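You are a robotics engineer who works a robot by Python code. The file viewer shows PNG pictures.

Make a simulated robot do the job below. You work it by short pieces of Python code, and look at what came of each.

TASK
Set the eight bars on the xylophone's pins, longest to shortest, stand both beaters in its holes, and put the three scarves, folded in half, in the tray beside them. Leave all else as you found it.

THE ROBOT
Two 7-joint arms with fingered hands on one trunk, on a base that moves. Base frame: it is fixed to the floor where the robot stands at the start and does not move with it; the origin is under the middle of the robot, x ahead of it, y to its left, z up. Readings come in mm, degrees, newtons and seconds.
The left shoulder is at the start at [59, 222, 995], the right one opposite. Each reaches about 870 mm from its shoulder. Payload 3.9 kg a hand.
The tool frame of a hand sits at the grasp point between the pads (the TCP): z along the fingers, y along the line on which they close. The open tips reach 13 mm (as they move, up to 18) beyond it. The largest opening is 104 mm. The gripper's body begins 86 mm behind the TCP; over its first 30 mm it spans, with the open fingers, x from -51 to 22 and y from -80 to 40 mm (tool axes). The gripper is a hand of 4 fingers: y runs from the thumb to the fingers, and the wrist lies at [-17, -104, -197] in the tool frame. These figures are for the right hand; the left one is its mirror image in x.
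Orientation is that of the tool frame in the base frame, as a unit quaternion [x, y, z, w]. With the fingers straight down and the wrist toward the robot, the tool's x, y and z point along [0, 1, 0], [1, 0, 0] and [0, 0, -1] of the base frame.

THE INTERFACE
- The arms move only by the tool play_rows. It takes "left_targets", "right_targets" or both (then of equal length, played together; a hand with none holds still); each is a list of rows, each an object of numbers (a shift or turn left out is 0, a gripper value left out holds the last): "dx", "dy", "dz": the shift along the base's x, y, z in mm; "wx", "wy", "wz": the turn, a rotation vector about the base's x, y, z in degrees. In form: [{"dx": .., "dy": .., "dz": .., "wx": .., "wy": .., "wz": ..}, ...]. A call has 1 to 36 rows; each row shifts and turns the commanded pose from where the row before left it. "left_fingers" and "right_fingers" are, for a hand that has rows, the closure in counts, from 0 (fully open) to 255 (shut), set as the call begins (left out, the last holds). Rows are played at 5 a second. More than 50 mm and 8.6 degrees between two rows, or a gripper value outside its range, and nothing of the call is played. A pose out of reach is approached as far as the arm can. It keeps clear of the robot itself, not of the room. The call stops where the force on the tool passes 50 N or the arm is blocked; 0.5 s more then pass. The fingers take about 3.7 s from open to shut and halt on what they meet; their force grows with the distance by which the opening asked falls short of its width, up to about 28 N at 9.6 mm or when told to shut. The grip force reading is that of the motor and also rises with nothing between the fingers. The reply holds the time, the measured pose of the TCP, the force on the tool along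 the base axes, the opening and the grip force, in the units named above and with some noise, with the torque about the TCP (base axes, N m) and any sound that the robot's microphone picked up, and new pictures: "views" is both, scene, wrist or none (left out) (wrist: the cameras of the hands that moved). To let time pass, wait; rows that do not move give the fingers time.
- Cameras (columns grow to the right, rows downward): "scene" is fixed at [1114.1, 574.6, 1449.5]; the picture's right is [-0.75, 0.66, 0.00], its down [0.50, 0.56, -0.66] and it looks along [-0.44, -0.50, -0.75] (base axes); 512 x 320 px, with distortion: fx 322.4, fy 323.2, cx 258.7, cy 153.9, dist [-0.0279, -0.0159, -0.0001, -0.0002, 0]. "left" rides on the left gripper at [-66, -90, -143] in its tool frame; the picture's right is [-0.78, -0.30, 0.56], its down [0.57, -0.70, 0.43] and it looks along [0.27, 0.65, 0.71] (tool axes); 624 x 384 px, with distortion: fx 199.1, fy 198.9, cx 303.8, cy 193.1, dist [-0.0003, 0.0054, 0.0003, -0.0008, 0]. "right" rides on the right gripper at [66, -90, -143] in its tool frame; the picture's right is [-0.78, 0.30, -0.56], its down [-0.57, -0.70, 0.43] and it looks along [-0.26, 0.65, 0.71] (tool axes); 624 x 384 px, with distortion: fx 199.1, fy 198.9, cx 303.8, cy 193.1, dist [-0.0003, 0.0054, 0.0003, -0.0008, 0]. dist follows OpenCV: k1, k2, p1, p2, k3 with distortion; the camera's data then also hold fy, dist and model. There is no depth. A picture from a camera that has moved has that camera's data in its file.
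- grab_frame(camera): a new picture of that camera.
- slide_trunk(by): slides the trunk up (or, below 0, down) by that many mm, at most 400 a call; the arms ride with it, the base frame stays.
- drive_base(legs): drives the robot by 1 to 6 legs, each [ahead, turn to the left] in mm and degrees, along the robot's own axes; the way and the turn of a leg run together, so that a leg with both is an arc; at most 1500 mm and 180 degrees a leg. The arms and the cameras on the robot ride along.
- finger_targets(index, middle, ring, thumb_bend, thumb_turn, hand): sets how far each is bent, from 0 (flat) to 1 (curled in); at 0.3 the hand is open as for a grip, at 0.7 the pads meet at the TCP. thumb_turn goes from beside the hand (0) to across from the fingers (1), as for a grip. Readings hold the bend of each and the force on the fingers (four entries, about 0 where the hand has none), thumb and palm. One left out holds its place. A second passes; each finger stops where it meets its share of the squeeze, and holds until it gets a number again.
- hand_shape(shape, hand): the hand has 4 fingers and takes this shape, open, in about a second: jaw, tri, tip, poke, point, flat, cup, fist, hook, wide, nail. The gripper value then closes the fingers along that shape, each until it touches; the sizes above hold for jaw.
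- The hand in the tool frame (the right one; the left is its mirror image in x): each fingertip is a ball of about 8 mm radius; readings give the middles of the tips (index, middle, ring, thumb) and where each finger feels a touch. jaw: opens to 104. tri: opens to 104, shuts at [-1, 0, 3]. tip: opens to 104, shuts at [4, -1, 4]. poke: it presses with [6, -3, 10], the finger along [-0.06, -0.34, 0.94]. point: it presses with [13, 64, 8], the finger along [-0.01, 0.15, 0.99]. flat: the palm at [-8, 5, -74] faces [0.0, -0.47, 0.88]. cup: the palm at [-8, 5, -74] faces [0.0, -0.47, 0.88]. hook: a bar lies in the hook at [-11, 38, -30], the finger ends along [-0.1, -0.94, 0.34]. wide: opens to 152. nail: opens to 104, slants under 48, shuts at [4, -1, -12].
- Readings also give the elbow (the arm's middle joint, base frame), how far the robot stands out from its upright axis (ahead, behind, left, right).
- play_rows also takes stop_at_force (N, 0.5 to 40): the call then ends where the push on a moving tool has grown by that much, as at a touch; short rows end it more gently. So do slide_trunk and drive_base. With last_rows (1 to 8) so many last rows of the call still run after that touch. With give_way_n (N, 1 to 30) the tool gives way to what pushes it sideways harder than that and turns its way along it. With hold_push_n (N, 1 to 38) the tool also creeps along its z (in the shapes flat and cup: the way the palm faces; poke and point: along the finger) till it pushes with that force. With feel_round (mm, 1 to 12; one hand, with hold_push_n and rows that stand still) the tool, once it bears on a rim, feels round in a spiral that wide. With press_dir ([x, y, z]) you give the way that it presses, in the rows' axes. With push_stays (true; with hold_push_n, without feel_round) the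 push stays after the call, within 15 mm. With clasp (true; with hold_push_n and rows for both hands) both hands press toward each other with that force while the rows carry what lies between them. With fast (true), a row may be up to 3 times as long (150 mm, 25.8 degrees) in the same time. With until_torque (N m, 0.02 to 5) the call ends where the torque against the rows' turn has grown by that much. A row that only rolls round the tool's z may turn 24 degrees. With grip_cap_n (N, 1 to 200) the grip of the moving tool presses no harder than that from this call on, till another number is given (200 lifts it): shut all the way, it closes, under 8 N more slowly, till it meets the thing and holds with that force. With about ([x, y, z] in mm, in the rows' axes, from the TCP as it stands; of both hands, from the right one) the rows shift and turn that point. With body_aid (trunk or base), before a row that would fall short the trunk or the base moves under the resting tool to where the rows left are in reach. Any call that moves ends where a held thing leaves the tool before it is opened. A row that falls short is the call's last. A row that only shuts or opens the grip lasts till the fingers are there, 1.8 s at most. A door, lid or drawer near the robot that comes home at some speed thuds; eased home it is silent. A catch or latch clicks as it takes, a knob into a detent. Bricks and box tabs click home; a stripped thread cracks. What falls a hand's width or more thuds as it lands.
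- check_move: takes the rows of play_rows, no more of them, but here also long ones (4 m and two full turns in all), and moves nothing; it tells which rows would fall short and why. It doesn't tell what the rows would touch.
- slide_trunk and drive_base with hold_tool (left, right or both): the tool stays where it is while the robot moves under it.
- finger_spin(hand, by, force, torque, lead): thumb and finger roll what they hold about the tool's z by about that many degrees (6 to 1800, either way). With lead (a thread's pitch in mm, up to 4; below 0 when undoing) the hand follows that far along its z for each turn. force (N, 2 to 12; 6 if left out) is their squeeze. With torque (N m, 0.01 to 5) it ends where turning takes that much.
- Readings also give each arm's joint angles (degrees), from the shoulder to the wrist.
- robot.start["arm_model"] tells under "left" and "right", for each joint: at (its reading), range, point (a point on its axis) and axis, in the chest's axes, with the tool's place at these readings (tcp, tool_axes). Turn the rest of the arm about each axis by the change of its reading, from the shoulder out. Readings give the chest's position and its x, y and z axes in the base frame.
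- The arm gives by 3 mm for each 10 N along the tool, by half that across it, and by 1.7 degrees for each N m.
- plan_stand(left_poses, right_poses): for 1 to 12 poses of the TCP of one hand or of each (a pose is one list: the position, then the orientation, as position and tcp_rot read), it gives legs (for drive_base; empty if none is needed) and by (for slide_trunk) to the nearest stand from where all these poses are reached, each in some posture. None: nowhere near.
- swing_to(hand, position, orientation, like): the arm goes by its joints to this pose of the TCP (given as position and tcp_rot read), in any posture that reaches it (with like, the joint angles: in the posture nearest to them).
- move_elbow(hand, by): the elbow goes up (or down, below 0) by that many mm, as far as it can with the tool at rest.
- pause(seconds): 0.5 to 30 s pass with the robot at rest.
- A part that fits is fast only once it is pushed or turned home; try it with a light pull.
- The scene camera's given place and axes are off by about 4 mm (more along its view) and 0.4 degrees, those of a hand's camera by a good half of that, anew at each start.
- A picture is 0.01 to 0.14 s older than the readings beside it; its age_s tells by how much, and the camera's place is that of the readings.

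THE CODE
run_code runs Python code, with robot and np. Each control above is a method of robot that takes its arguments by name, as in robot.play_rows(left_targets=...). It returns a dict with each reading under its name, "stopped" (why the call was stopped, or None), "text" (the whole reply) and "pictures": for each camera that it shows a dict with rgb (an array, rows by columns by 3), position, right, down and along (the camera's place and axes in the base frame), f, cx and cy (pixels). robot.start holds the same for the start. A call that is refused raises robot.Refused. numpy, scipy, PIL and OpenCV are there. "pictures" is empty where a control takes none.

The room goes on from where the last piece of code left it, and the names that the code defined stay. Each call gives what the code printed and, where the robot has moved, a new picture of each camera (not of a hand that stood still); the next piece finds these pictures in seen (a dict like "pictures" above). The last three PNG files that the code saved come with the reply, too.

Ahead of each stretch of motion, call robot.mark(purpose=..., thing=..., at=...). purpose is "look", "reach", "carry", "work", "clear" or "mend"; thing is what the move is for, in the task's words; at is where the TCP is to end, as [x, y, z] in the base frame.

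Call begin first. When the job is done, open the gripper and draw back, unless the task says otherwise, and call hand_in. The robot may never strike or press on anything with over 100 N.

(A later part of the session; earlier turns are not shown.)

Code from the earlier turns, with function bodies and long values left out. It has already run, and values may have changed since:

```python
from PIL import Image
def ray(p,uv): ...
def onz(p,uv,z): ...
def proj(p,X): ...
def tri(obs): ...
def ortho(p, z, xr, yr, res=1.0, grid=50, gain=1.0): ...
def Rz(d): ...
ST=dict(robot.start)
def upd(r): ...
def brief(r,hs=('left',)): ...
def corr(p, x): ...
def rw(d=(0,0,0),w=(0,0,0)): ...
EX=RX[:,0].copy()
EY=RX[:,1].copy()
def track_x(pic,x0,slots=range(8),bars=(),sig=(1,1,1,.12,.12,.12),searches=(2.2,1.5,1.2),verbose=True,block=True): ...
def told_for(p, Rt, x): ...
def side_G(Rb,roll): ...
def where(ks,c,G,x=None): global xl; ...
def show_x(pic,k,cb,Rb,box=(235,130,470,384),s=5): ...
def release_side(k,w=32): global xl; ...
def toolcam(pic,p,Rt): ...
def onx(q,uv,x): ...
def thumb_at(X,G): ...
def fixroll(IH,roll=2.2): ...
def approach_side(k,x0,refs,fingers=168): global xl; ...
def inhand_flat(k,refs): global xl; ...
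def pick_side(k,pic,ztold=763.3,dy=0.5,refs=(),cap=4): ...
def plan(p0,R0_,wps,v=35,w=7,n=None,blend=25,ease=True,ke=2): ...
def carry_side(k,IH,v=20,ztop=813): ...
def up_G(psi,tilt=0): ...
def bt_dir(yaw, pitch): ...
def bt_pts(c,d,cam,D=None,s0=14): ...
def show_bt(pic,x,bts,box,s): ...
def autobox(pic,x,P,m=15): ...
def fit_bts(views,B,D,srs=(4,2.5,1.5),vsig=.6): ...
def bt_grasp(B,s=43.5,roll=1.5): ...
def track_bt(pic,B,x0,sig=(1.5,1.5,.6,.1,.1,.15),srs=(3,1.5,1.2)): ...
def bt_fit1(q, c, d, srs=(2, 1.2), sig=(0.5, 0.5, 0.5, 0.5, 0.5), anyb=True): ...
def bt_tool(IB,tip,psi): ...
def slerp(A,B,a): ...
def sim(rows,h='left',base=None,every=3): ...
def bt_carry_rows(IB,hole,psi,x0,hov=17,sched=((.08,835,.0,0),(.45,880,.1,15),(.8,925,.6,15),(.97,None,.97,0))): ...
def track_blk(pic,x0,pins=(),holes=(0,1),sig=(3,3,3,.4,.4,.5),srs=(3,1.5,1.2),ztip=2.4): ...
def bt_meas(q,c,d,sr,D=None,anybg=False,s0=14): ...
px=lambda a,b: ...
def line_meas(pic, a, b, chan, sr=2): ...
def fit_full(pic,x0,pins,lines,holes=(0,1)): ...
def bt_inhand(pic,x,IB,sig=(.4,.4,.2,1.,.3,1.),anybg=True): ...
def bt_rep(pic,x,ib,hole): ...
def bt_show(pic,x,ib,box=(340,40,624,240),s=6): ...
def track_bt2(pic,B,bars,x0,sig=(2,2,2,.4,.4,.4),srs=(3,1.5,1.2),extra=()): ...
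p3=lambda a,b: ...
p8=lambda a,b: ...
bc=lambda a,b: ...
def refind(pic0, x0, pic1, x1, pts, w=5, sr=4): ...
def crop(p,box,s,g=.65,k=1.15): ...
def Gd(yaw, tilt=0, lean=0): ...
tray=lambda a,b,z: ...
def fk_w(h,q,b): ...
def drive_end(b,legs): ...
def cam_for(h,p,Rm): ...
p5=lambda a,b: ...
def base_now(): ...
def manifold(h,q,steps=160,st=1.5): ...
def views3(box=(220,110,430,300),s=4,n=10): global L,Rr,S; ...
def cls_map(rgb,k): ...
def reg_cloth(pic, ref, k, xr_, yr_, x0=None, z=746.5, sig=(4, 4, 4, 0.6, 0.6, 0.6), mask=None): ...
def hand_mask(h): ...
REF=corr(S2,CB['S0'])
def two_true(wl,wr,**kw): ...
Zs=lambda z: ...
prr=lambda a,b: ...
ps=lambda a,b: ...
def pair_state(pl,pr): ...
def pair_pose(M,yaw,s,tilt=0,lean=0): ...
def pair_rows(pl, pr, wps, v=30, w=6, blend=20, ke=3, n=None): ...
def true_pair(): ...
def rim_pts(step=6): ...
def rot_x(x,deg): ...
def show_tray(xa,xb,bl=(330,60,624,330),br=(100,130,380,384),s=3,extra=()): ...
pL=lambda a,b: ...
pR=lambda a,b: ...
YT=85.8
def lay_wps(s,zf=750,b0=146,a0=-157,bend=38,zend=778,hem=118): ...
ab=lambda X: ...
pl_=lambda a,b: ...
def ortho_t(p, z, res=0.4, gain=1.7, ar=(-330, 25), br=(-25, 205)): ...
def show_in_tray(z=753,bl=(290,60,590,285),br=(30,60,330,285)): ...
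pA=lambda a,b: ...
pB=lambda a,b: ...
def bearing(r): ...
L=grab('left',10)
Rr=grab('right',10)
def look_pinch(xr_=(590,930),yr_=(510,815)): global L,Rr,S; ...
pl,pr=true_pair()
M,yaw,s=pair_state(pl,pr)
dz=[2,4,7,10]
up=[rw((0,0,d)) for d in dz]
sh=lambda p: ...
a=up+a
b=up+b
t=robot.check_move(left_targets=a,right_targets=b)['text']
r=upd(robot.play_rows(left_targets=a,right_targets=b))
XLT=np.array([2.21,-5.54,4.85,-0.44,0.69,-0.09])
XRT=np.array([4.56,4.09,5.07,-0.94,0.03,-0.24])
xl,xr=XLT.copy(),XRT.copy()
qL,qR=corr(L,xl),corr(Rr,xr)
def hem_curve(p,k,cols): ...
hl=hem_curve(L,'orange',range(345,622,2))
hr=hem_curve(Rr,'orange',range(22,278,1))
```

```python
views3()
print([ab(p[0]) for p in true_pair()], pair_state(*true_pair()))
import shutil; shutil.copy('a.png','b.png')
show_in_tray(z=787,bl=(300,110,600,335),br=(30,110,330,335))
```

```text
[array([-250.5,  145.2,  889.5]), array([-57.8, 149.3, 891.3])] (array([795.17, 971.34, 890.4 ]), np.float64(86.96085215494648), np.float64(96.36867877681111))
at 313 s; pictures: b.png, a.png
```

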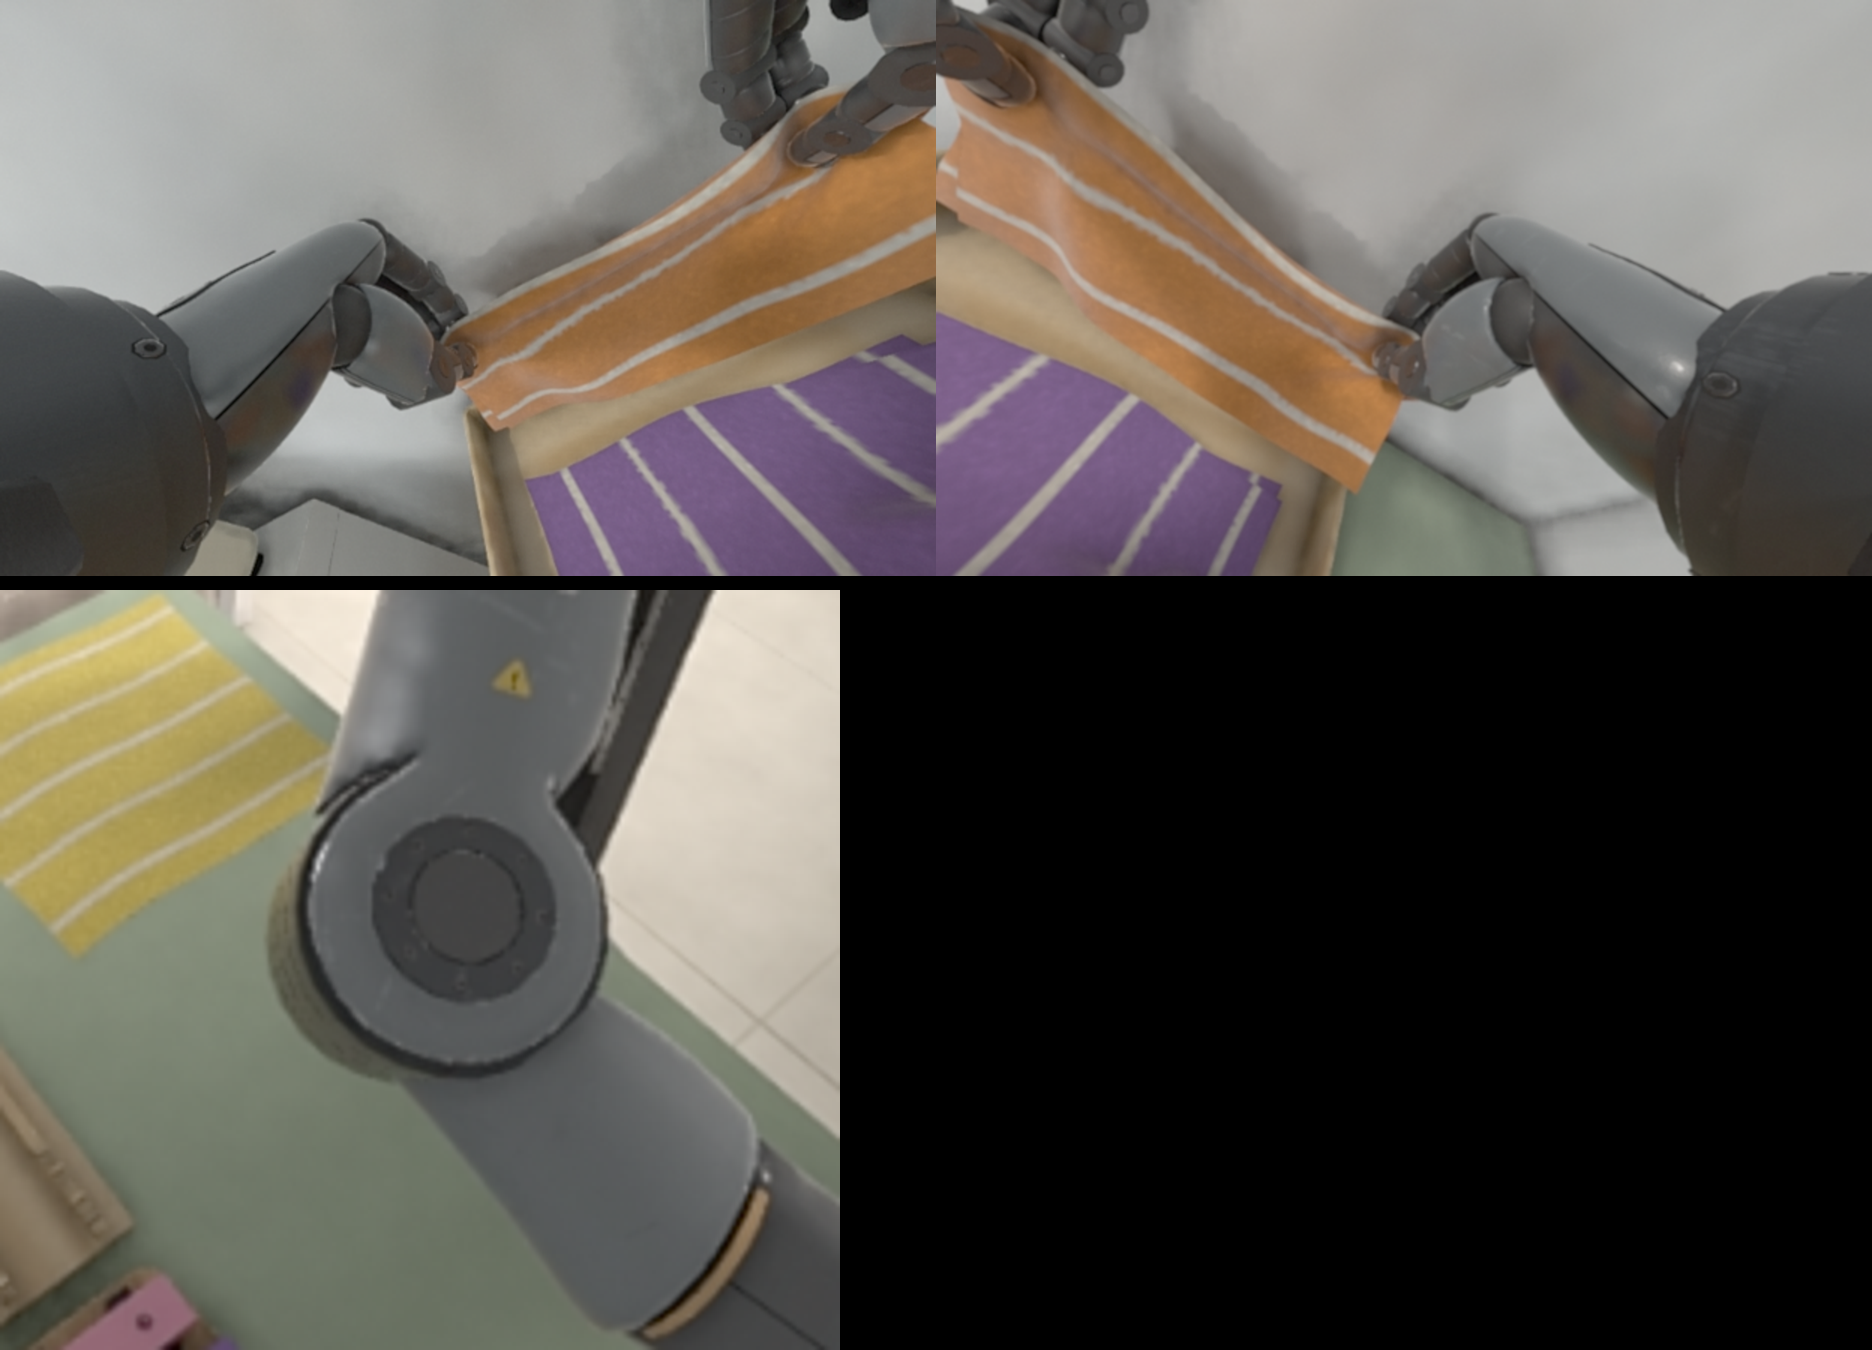

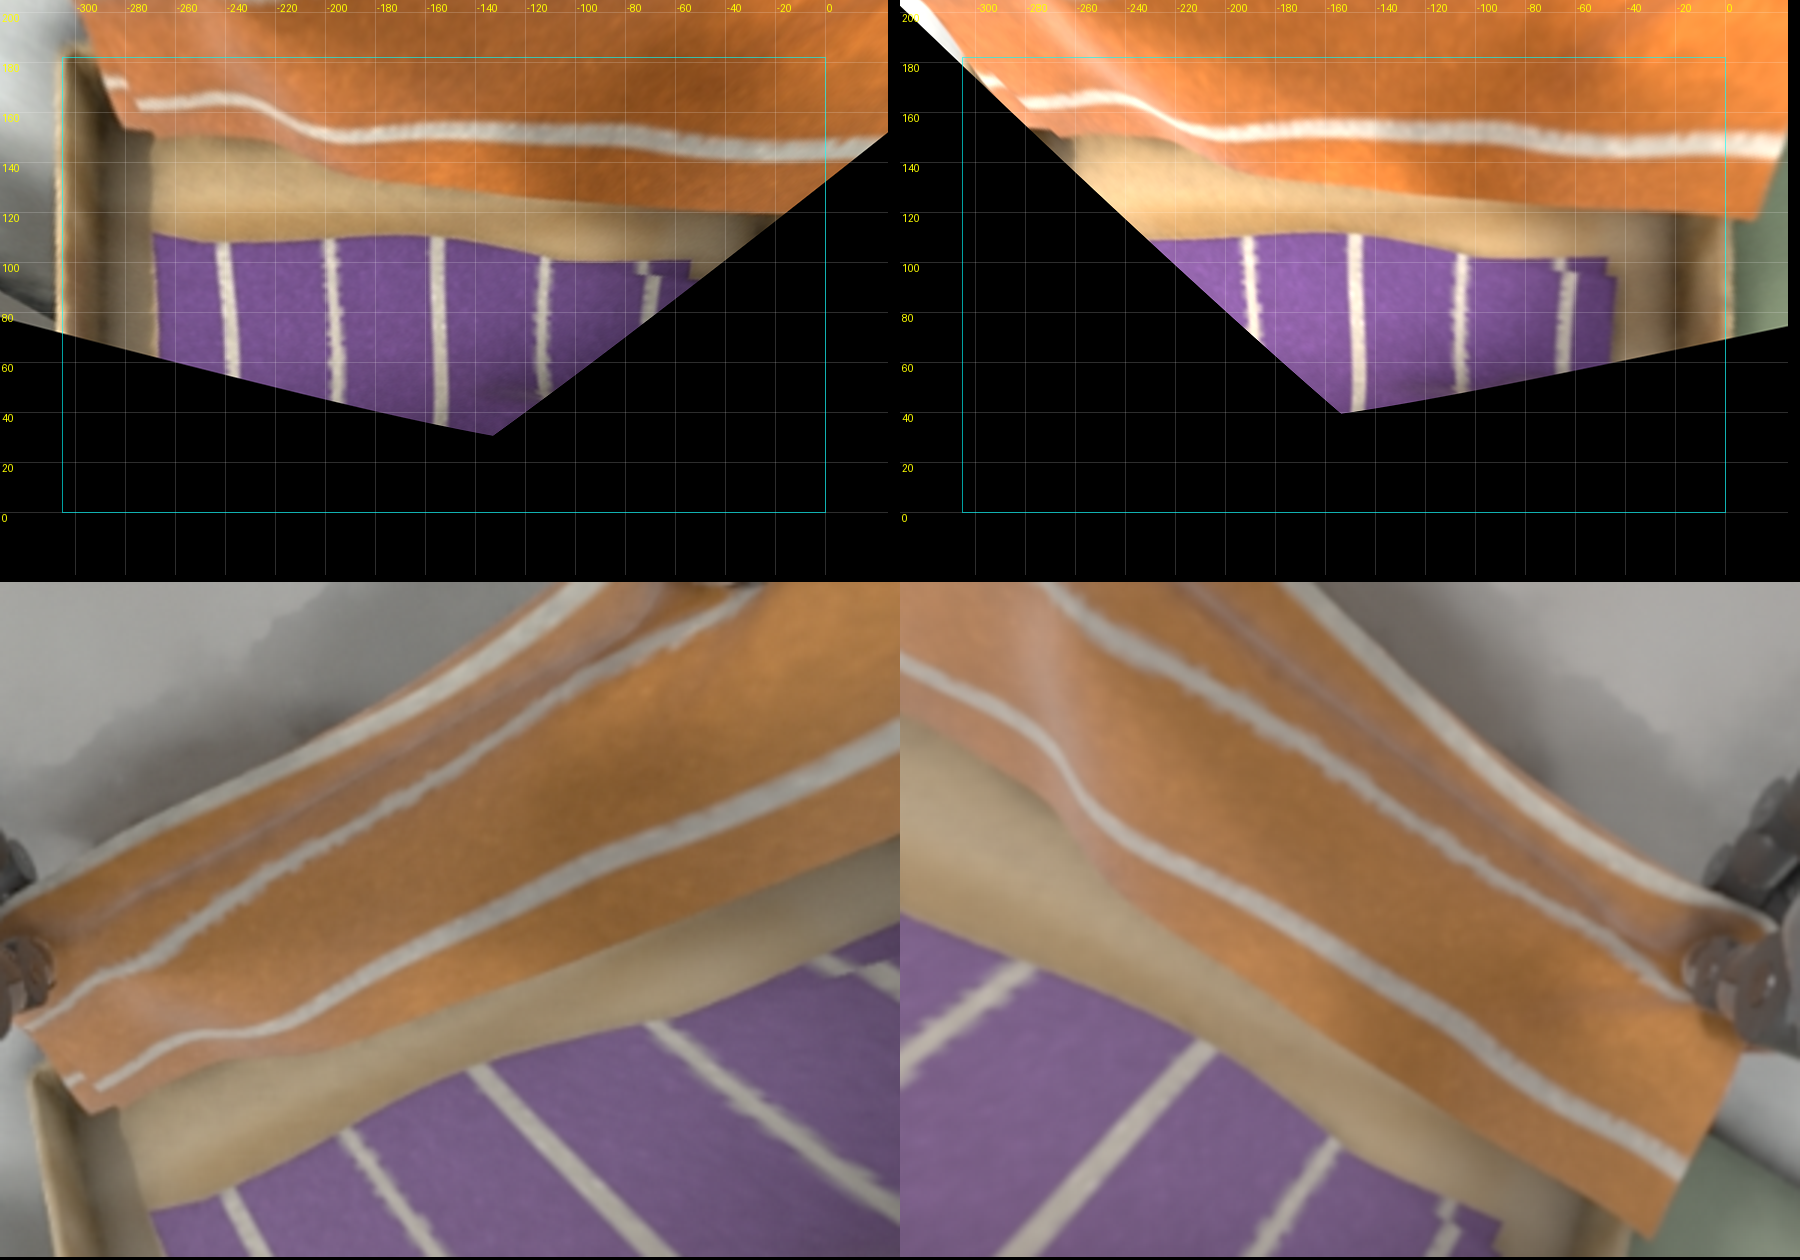

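```python
im=ortho(REF,747,(520,1200),(-120,640),res=.6,grid=50,gain=1.1); im.save('a.png')
```

```text
at 313 s; pictures: a.png
```

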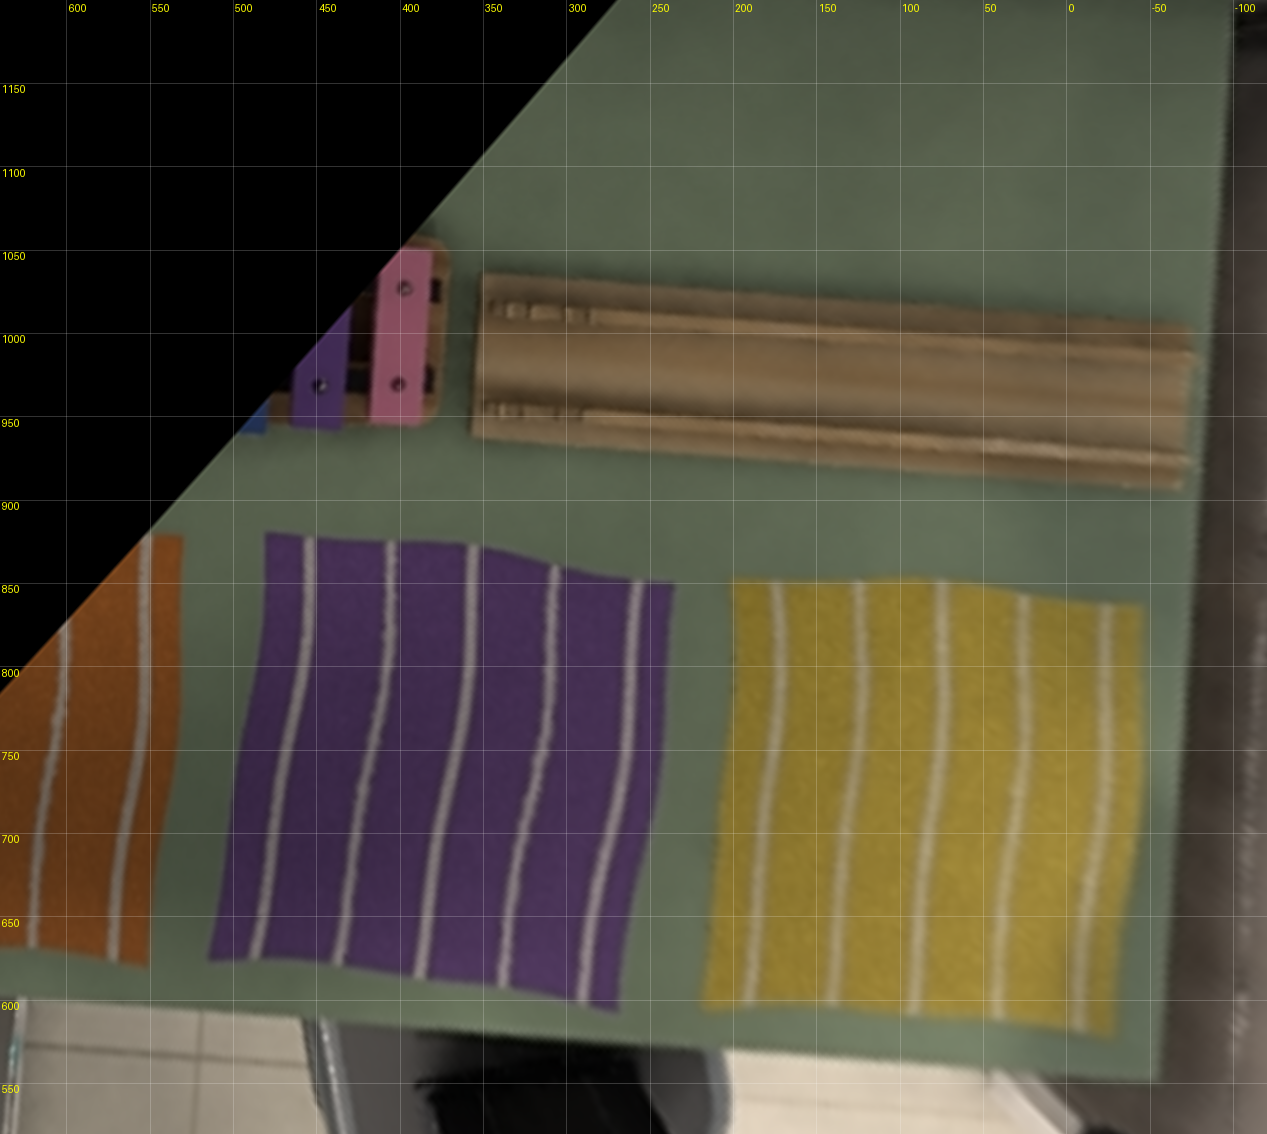

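```python
Lc=corr(L,xl); Rc=corr(Rr,xr)
print(ab(Lc['position']),ab(Rc['position']))
pL,pR=true_pair()
print('tool axes in tray frame'); 
for p in (pL,pR): print(np.round(np.array([EX,EY,[0,0,1]])@p[1],2))
cor=np.array([30+(1652-900)/3,110+(1240-582)/3])
for z in (787,800,815,830,845): X=onz(Rc,cor,z); print(z,ab(X),np.linalg.norm(X-pR[0]).round(1))
W=Image.new('RGB',(1900,1000)); W.paste(crop(L,(440,0,624,200),5),(0,0)); W.paste(crop(Rr,(0,0,184,200),5),(950,0)); W.save('a.png')
r=ST; print({k:ST[k] for k in ST if 'tip' in k or 'touch' in k})
```

```text
[-196.9   14.3 1004.4] [-138.8   24.3  995. ]
tool axes in tray frame
[[-1.    0.    0.09]
 [ 0.03  0.95  0.3 ]
 [-0.08  0.3  -0.95]]
[[-0.99  0.    0.1 ]
 [ 0.03  0.96  0.28]
 [-0.1   0.29 -0.95]]
787 [ 13.2 117.  787. ] 130.2
800 [  3.7 111.3 800. ] 116.5
815 [ -7.3 104.6 815. ] 101.9
830 [-18.3  97.9 830. ] 89.3
845 [-29.2  91.2 845. ] 79.6
{'left_fingertips': [[-8.4, 11.3, 2.9], [11.7, 8.2, 3.3], [29.4, -5.3, -64.2], [-1.0, -4.9, 1.3]], 'right_fingertips': [[7.6, 8.4, 3.8], [-11.3, 4.4, 1.6], [-31.1, -6.0, -63.4], [0.8, -6.3, 1.1]], 'left_touch': [None, None, None, [-4.0, -46.6, 12.2]]}
at 313 s; pictures: a.png
```

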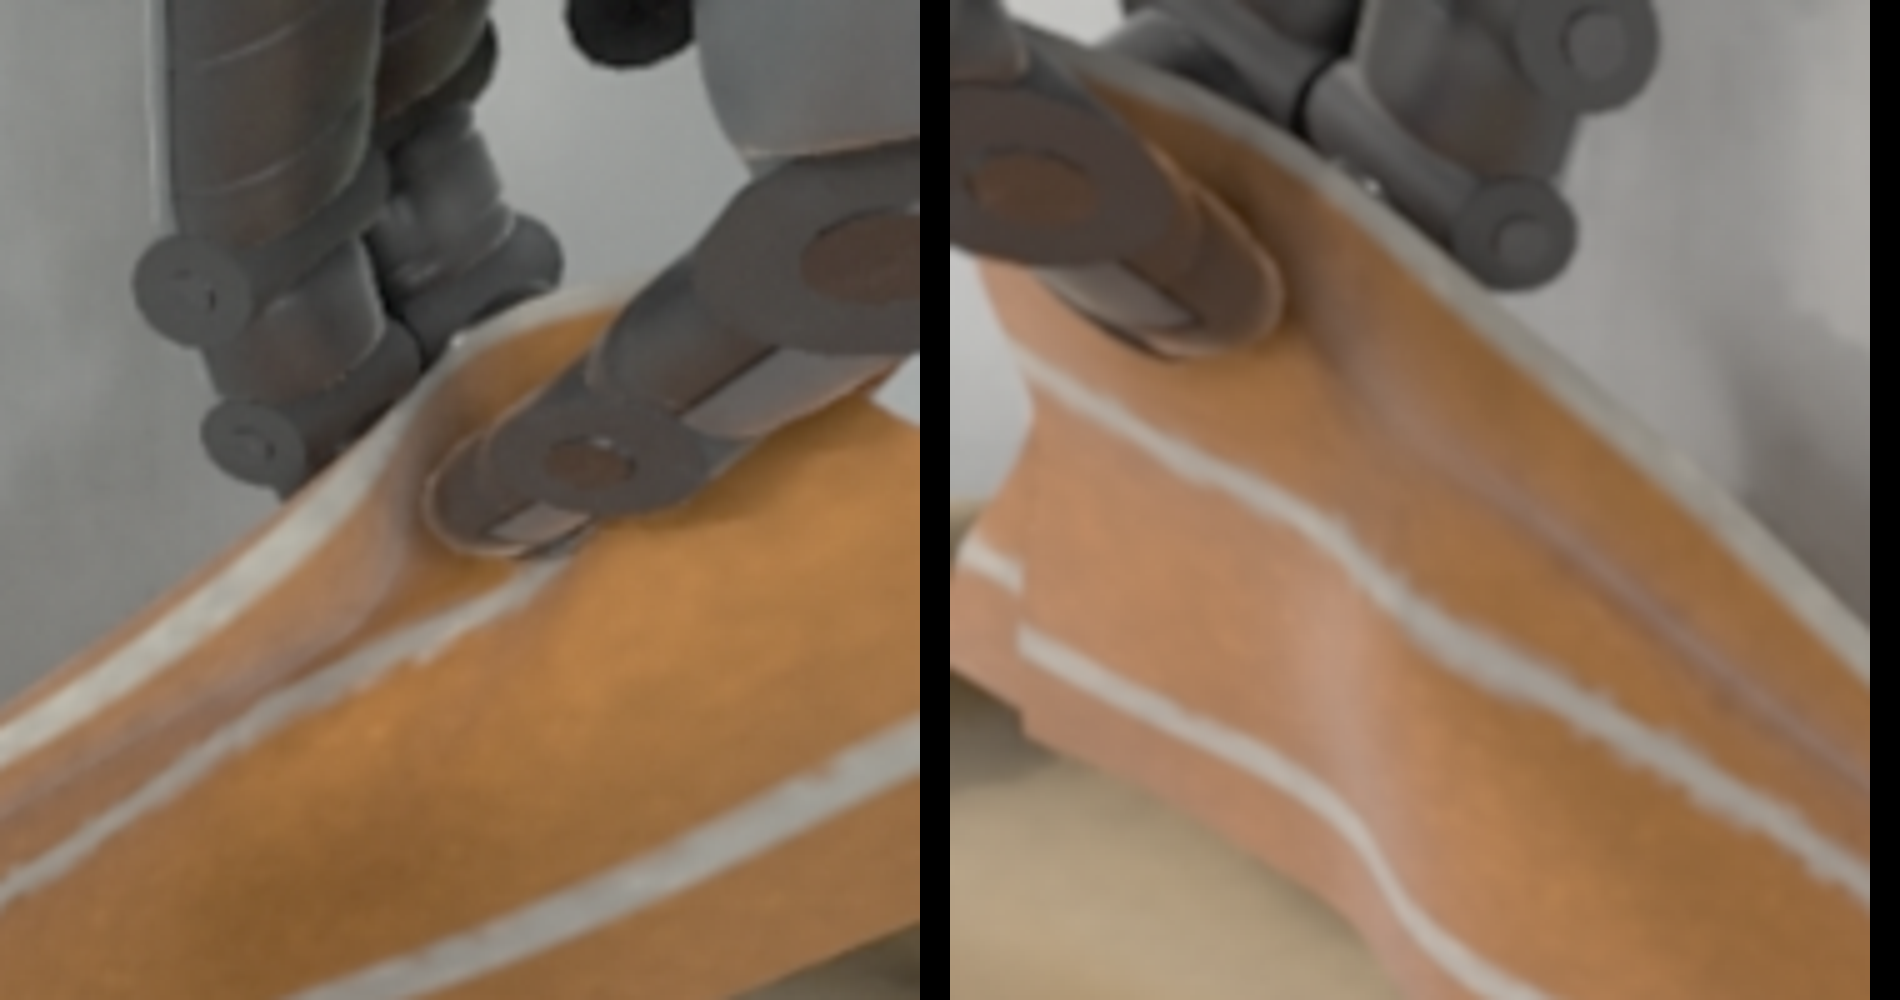

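```python
TOE=2.
def pair_pose(M,yaw,s,tilt=0,lean=0):
    o=Rz(yaw)@[0,s,0]; return (np.array(M)+o,Gd(yaw,tilt,lean+TOE)),(np.array(M)-o,Gd(yaw,tilt,lean-TOE))
pL,pR=true_pair(); tl_,tr_=pair_pose(tray(-156,145,880),YT+.5,97.3,21,0)
for p in (tl_,tr_): print(ab(p[0]),np.round(np.array([EX,EY,[0,0,1]])@p[1],2)[:,2])
a_,b_=two_true([tl_],[tr_],v=8,w=2.5)
print(len(a_)); print(robot.check_move(left_targets=a_,right_targets=b_)['text'])
```

```text
[-253.3  144.1  880. ] [ 0.03  0.36 -0.93]
[-58.7 145.9 880. ] [-0.04  0.36 -0.93]
6
every row is in reach
left fingertips at the last pose, as now bent (base frame): [[703.0, 992.0, 877.0], [684.0, 991.0, 875.0], [660.0, 956.0, 932.0], [695.0, 977.0, 873.0]]
right fingertips at the last pose, as now bent (base frame): [[879.0, 970.0, 877.0], [897.0, 966.0, 877.0], [916.0, 931.0, 933.0], [884.0, 955.0, 873.0]]
at 313 s; pictures: scene
```

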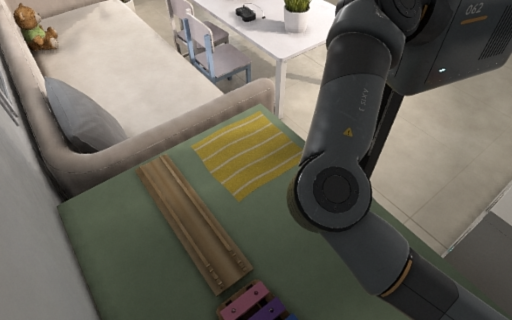

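```python
robot.mark(purpose='carry',thing='orange scarf',at=list(tray(-156,45,782).round()))
r=robot.play_rows(left_targets=a_,right_targets=b_); upd(r); brief(r,('left','right'))
views3(); print([ab(p[0]) for p in true_pair()]); shutil.copy('a.png','b.png')
show_in_tray(z=778,bl=(300,110,600,335),br=(30,110,330,335))
```

```text
t 314.7 stopped None
 left p [694.4 981.7 875.5] F [1.7 0.3 0.7] T [-0.13  0.01  0.03] w 8.5 g 12.3 q [ 53.  11. -70.  64.  -6. -70.  96.] elb [ 331.  704. 1059.]
 right p [885.4 961.6 877.1] F [-2.   0.  -0.7] T [ 0.08 -0.03 -0.07] w 4.5 g 11.9 q [ 42.  51. -59.  77.  24. -18.  52.] elb [ 901.  449. 1099.]
[array([-253.8,  144. ,  879.9]), array([-58.6, 146.8, 879.9])]
at 315 s; pictures: scene, right, left, b.png, a.png
```

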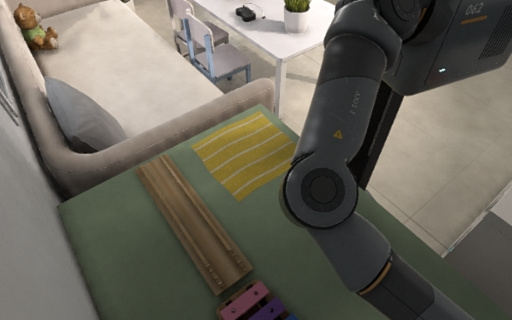

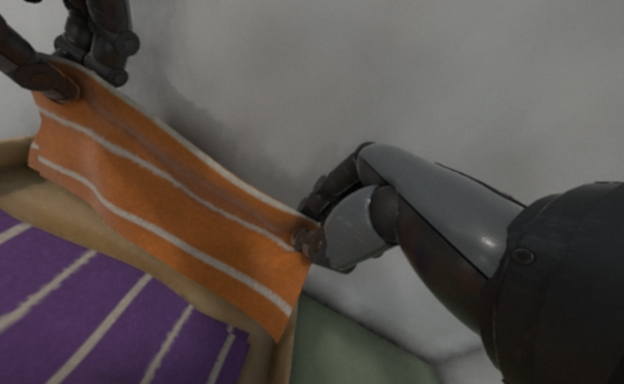

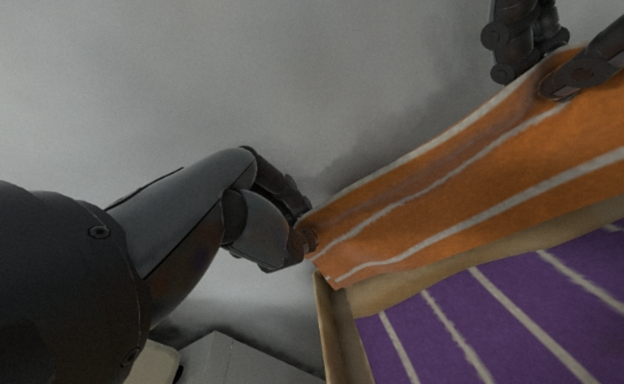

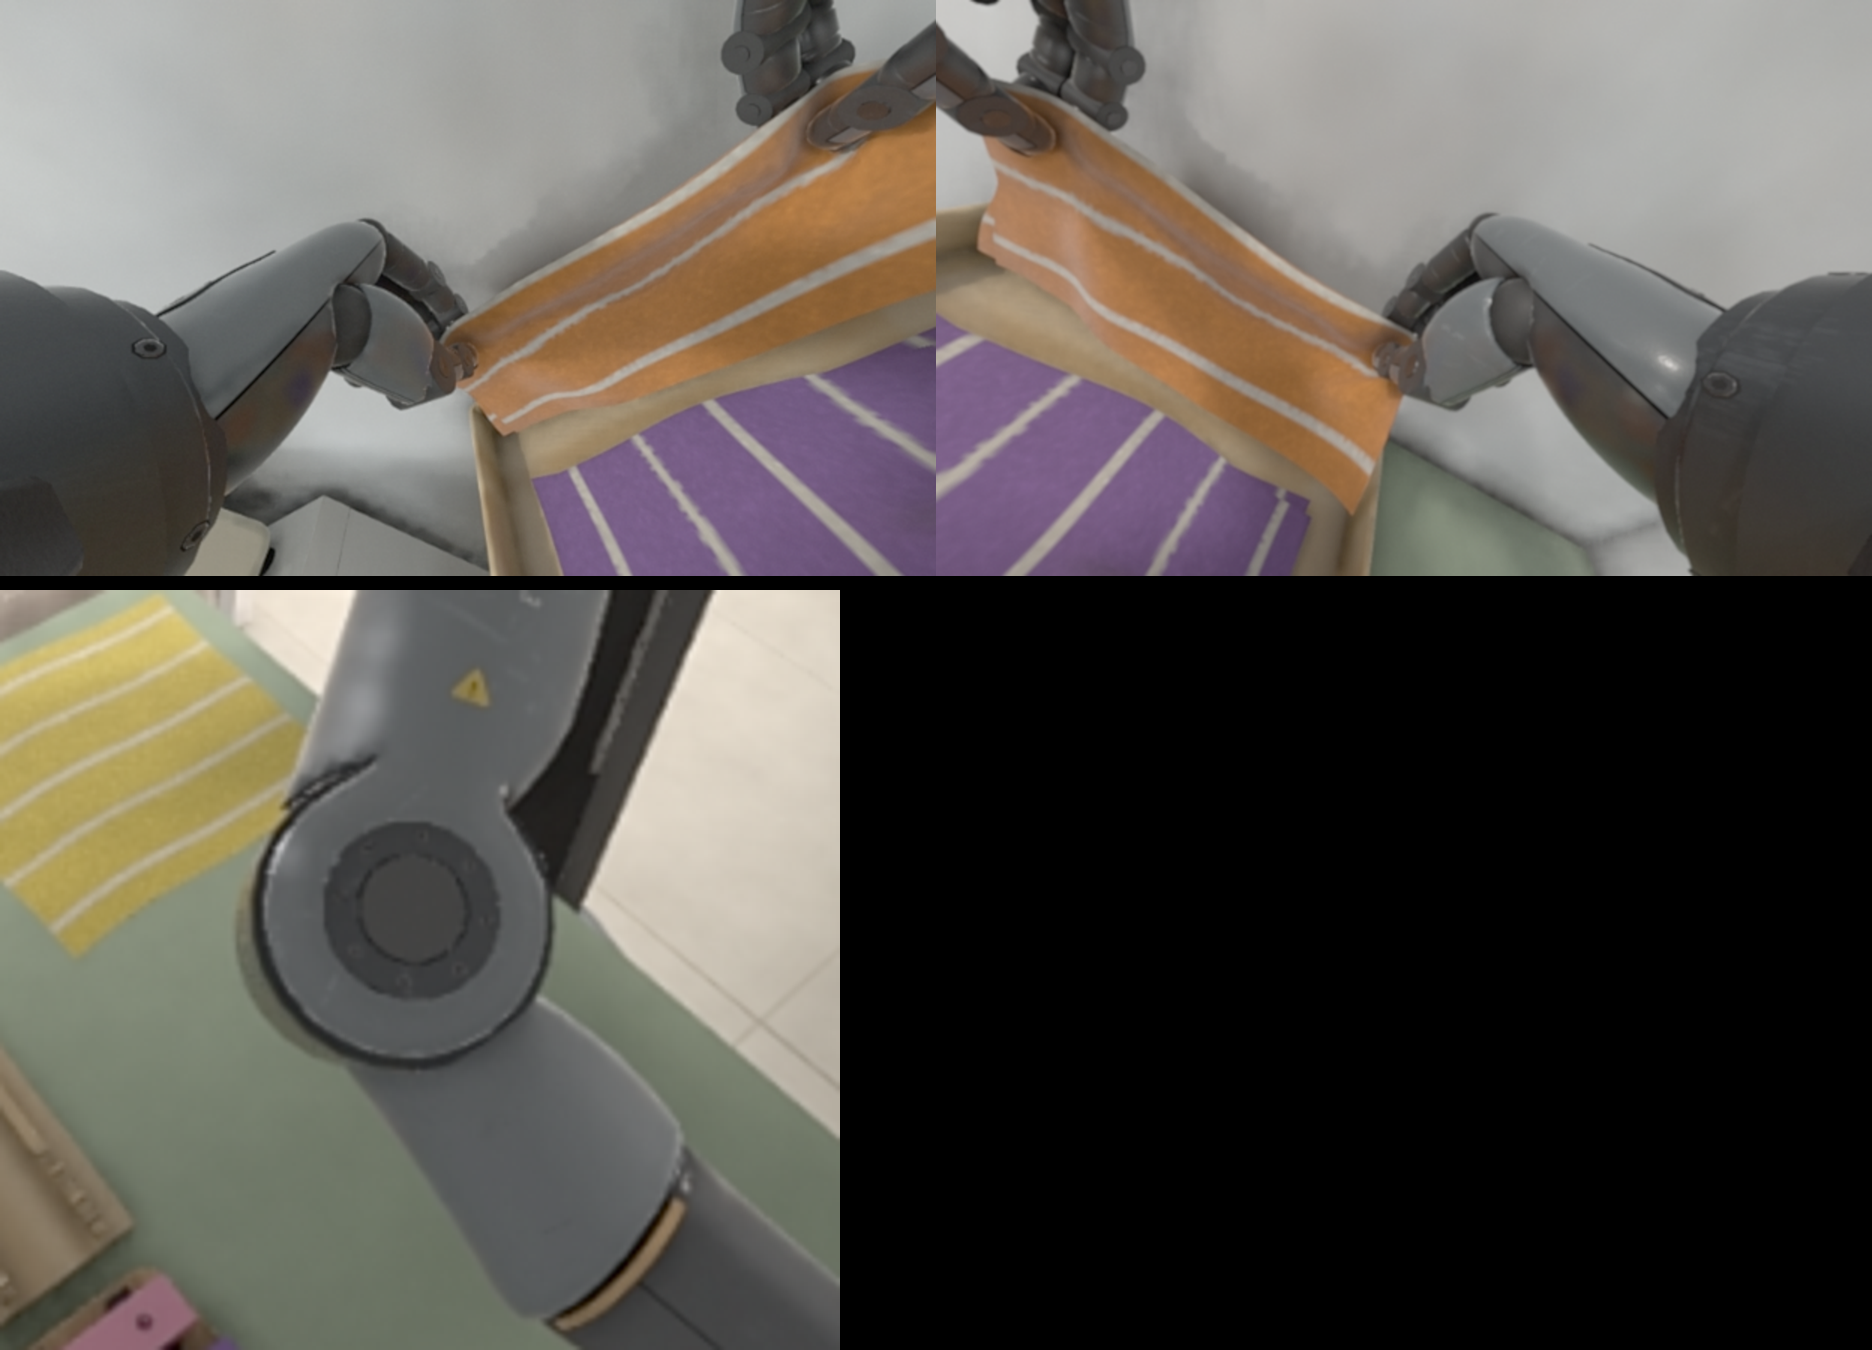

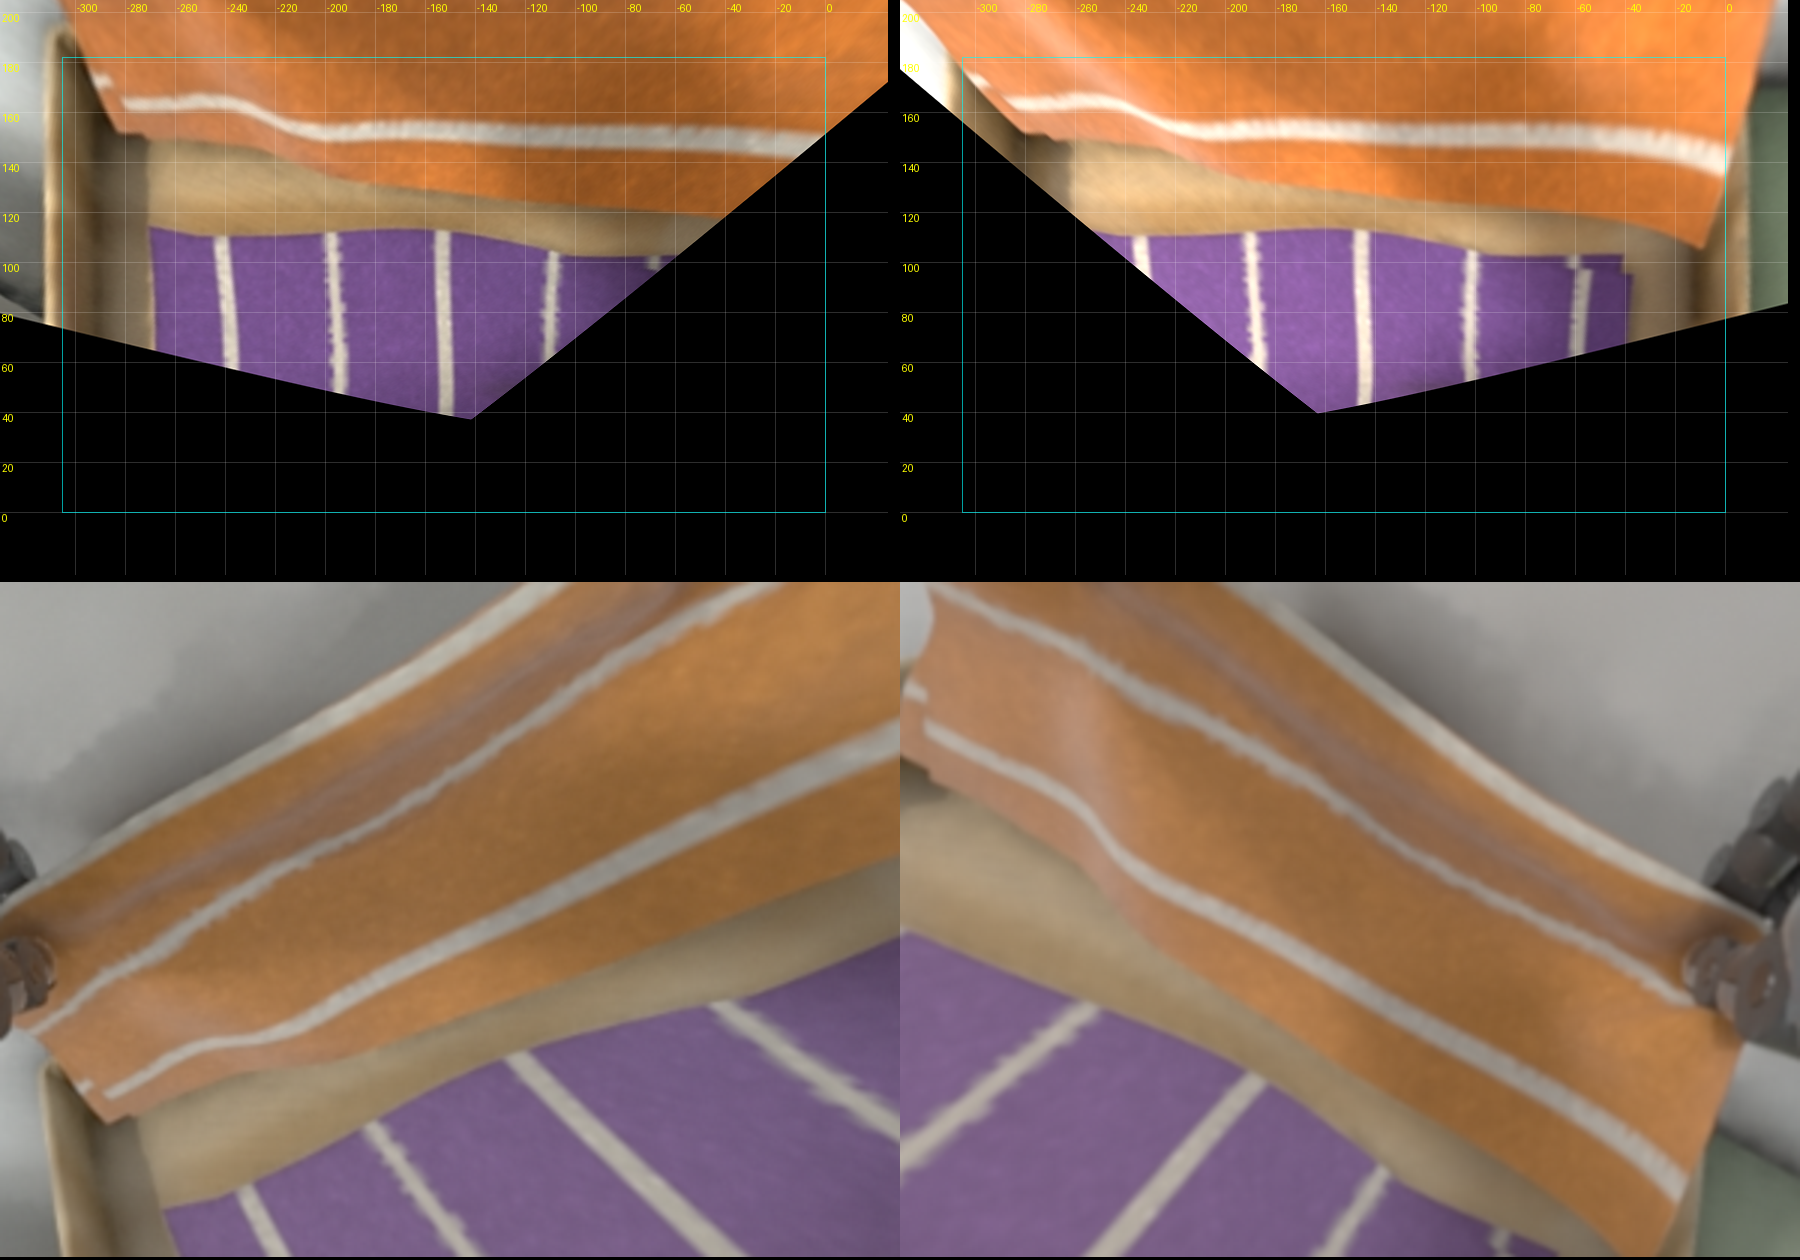

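```python
TOE=.7
A0=-155
w1=[(tray(A0,110,895),YT,97,17,0),(tray(A0,-50,895),YT,97,7,0),(tray(A0,-98,860),YT,97,4,0)]
a_,b_=pair_rows(*true_pair(),w1,v=26,w=4,blend=25)
def comb_wps(s,a0=-155,bend=127,zend=783,tend=7):
    return [(tray(a0,-70,830),YT,s,4,0),(tray(a0,55,826),YT,s,5,0),(tray(a0,98,806),YT,s,6,0),(tray(a0,bend,zend),YT,s,tend,0)]
a2,b2=pair_rows(*pair_pose(*w1[-1]),comb_wps(97),v=16,w=4,blend=14)
print(len(a_),len(a2))
print(robot.check_move(left_targets=a_+a2[:36-len(a_)],right_targets=b_+b2[:36-len(a_)])['text'])
a3,b3=pair_rows(*true_pair(),w1+comb_wps(97),v=30,w=6,blend=5); print(len(a3)); print(robot.check_move(left_targets=a3,right_targets=b3)['text'])
```

```text
13 19
every row is in reach
left fingertips at the last pose, as now bent (base frame): [[704.0, 975.0, 778.0], [685.0, 974.0, 777.0], [663.0, 953.0, 841.0], [696.0, 960.0, 777.0]]
right fingertips at the last pose, as now bent (base frame): [[878.0, 951.0, 778.0], [896.0, 946.0, 779.0], [915.0, 926.0, 843.0], [883.0, 935.0, 778.0]]
20
every row is in reach
left fingertips at the last pose, as now bent (base frame): [[704.0, 975.0, 777.0], [685.0, 973.0, 776.0], [663.0, 953.0, 841.0], [696.0, 959.0, 777.0]]
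right fingertips at the last pose, as now bent (base frame): [[878.0, 950.0, 777.0], [896.0, 946.0, 778.0], [915.0, 926.0, 842.0], [883.0, 934.0, 778.0]]
at 318 s; pictures: scene
```

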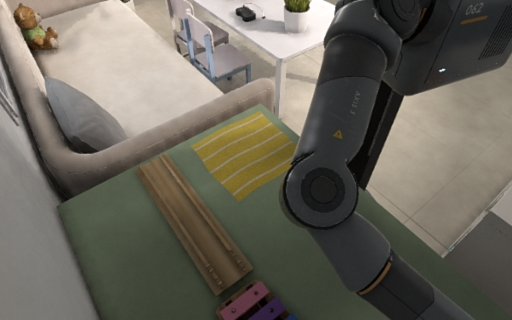

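```python
robot.mark(purpose='mend',thing='orange scarf',at=list(tray(A0,-98,860).round()))
r=robot.play_rows(left_targets=a_,right_targets=b_); upd(r); brief(r,('left','right'))
views3(); print([ab(p[0]) for p in true_pair()])
```

```text
t 320.5 stopped None
 left p [679.  740.3 856.1] F [0.6 0.6 0.6] T [-0.14  0.03 -0.01] w 8.5 g 11.5 q [  38.    9.  -74.   97.   -4. -100.   96.] elb [307. 649. 997.]
 right p [868.  717.3 857.4] F [-0.7  0.1 -0.3] T [ 0.   -0.03 -0.03] w 4.5 g 11.8 q [ 19.  88. -58. 121.  19. -27.  67.] elb [ 951.  290. 1199.]
[array([-251.7,  -98.2,  860.8]), array([-57.9, -98.7, 860.8])]
at 321 s; pictures: scene, right, left, a.png
```

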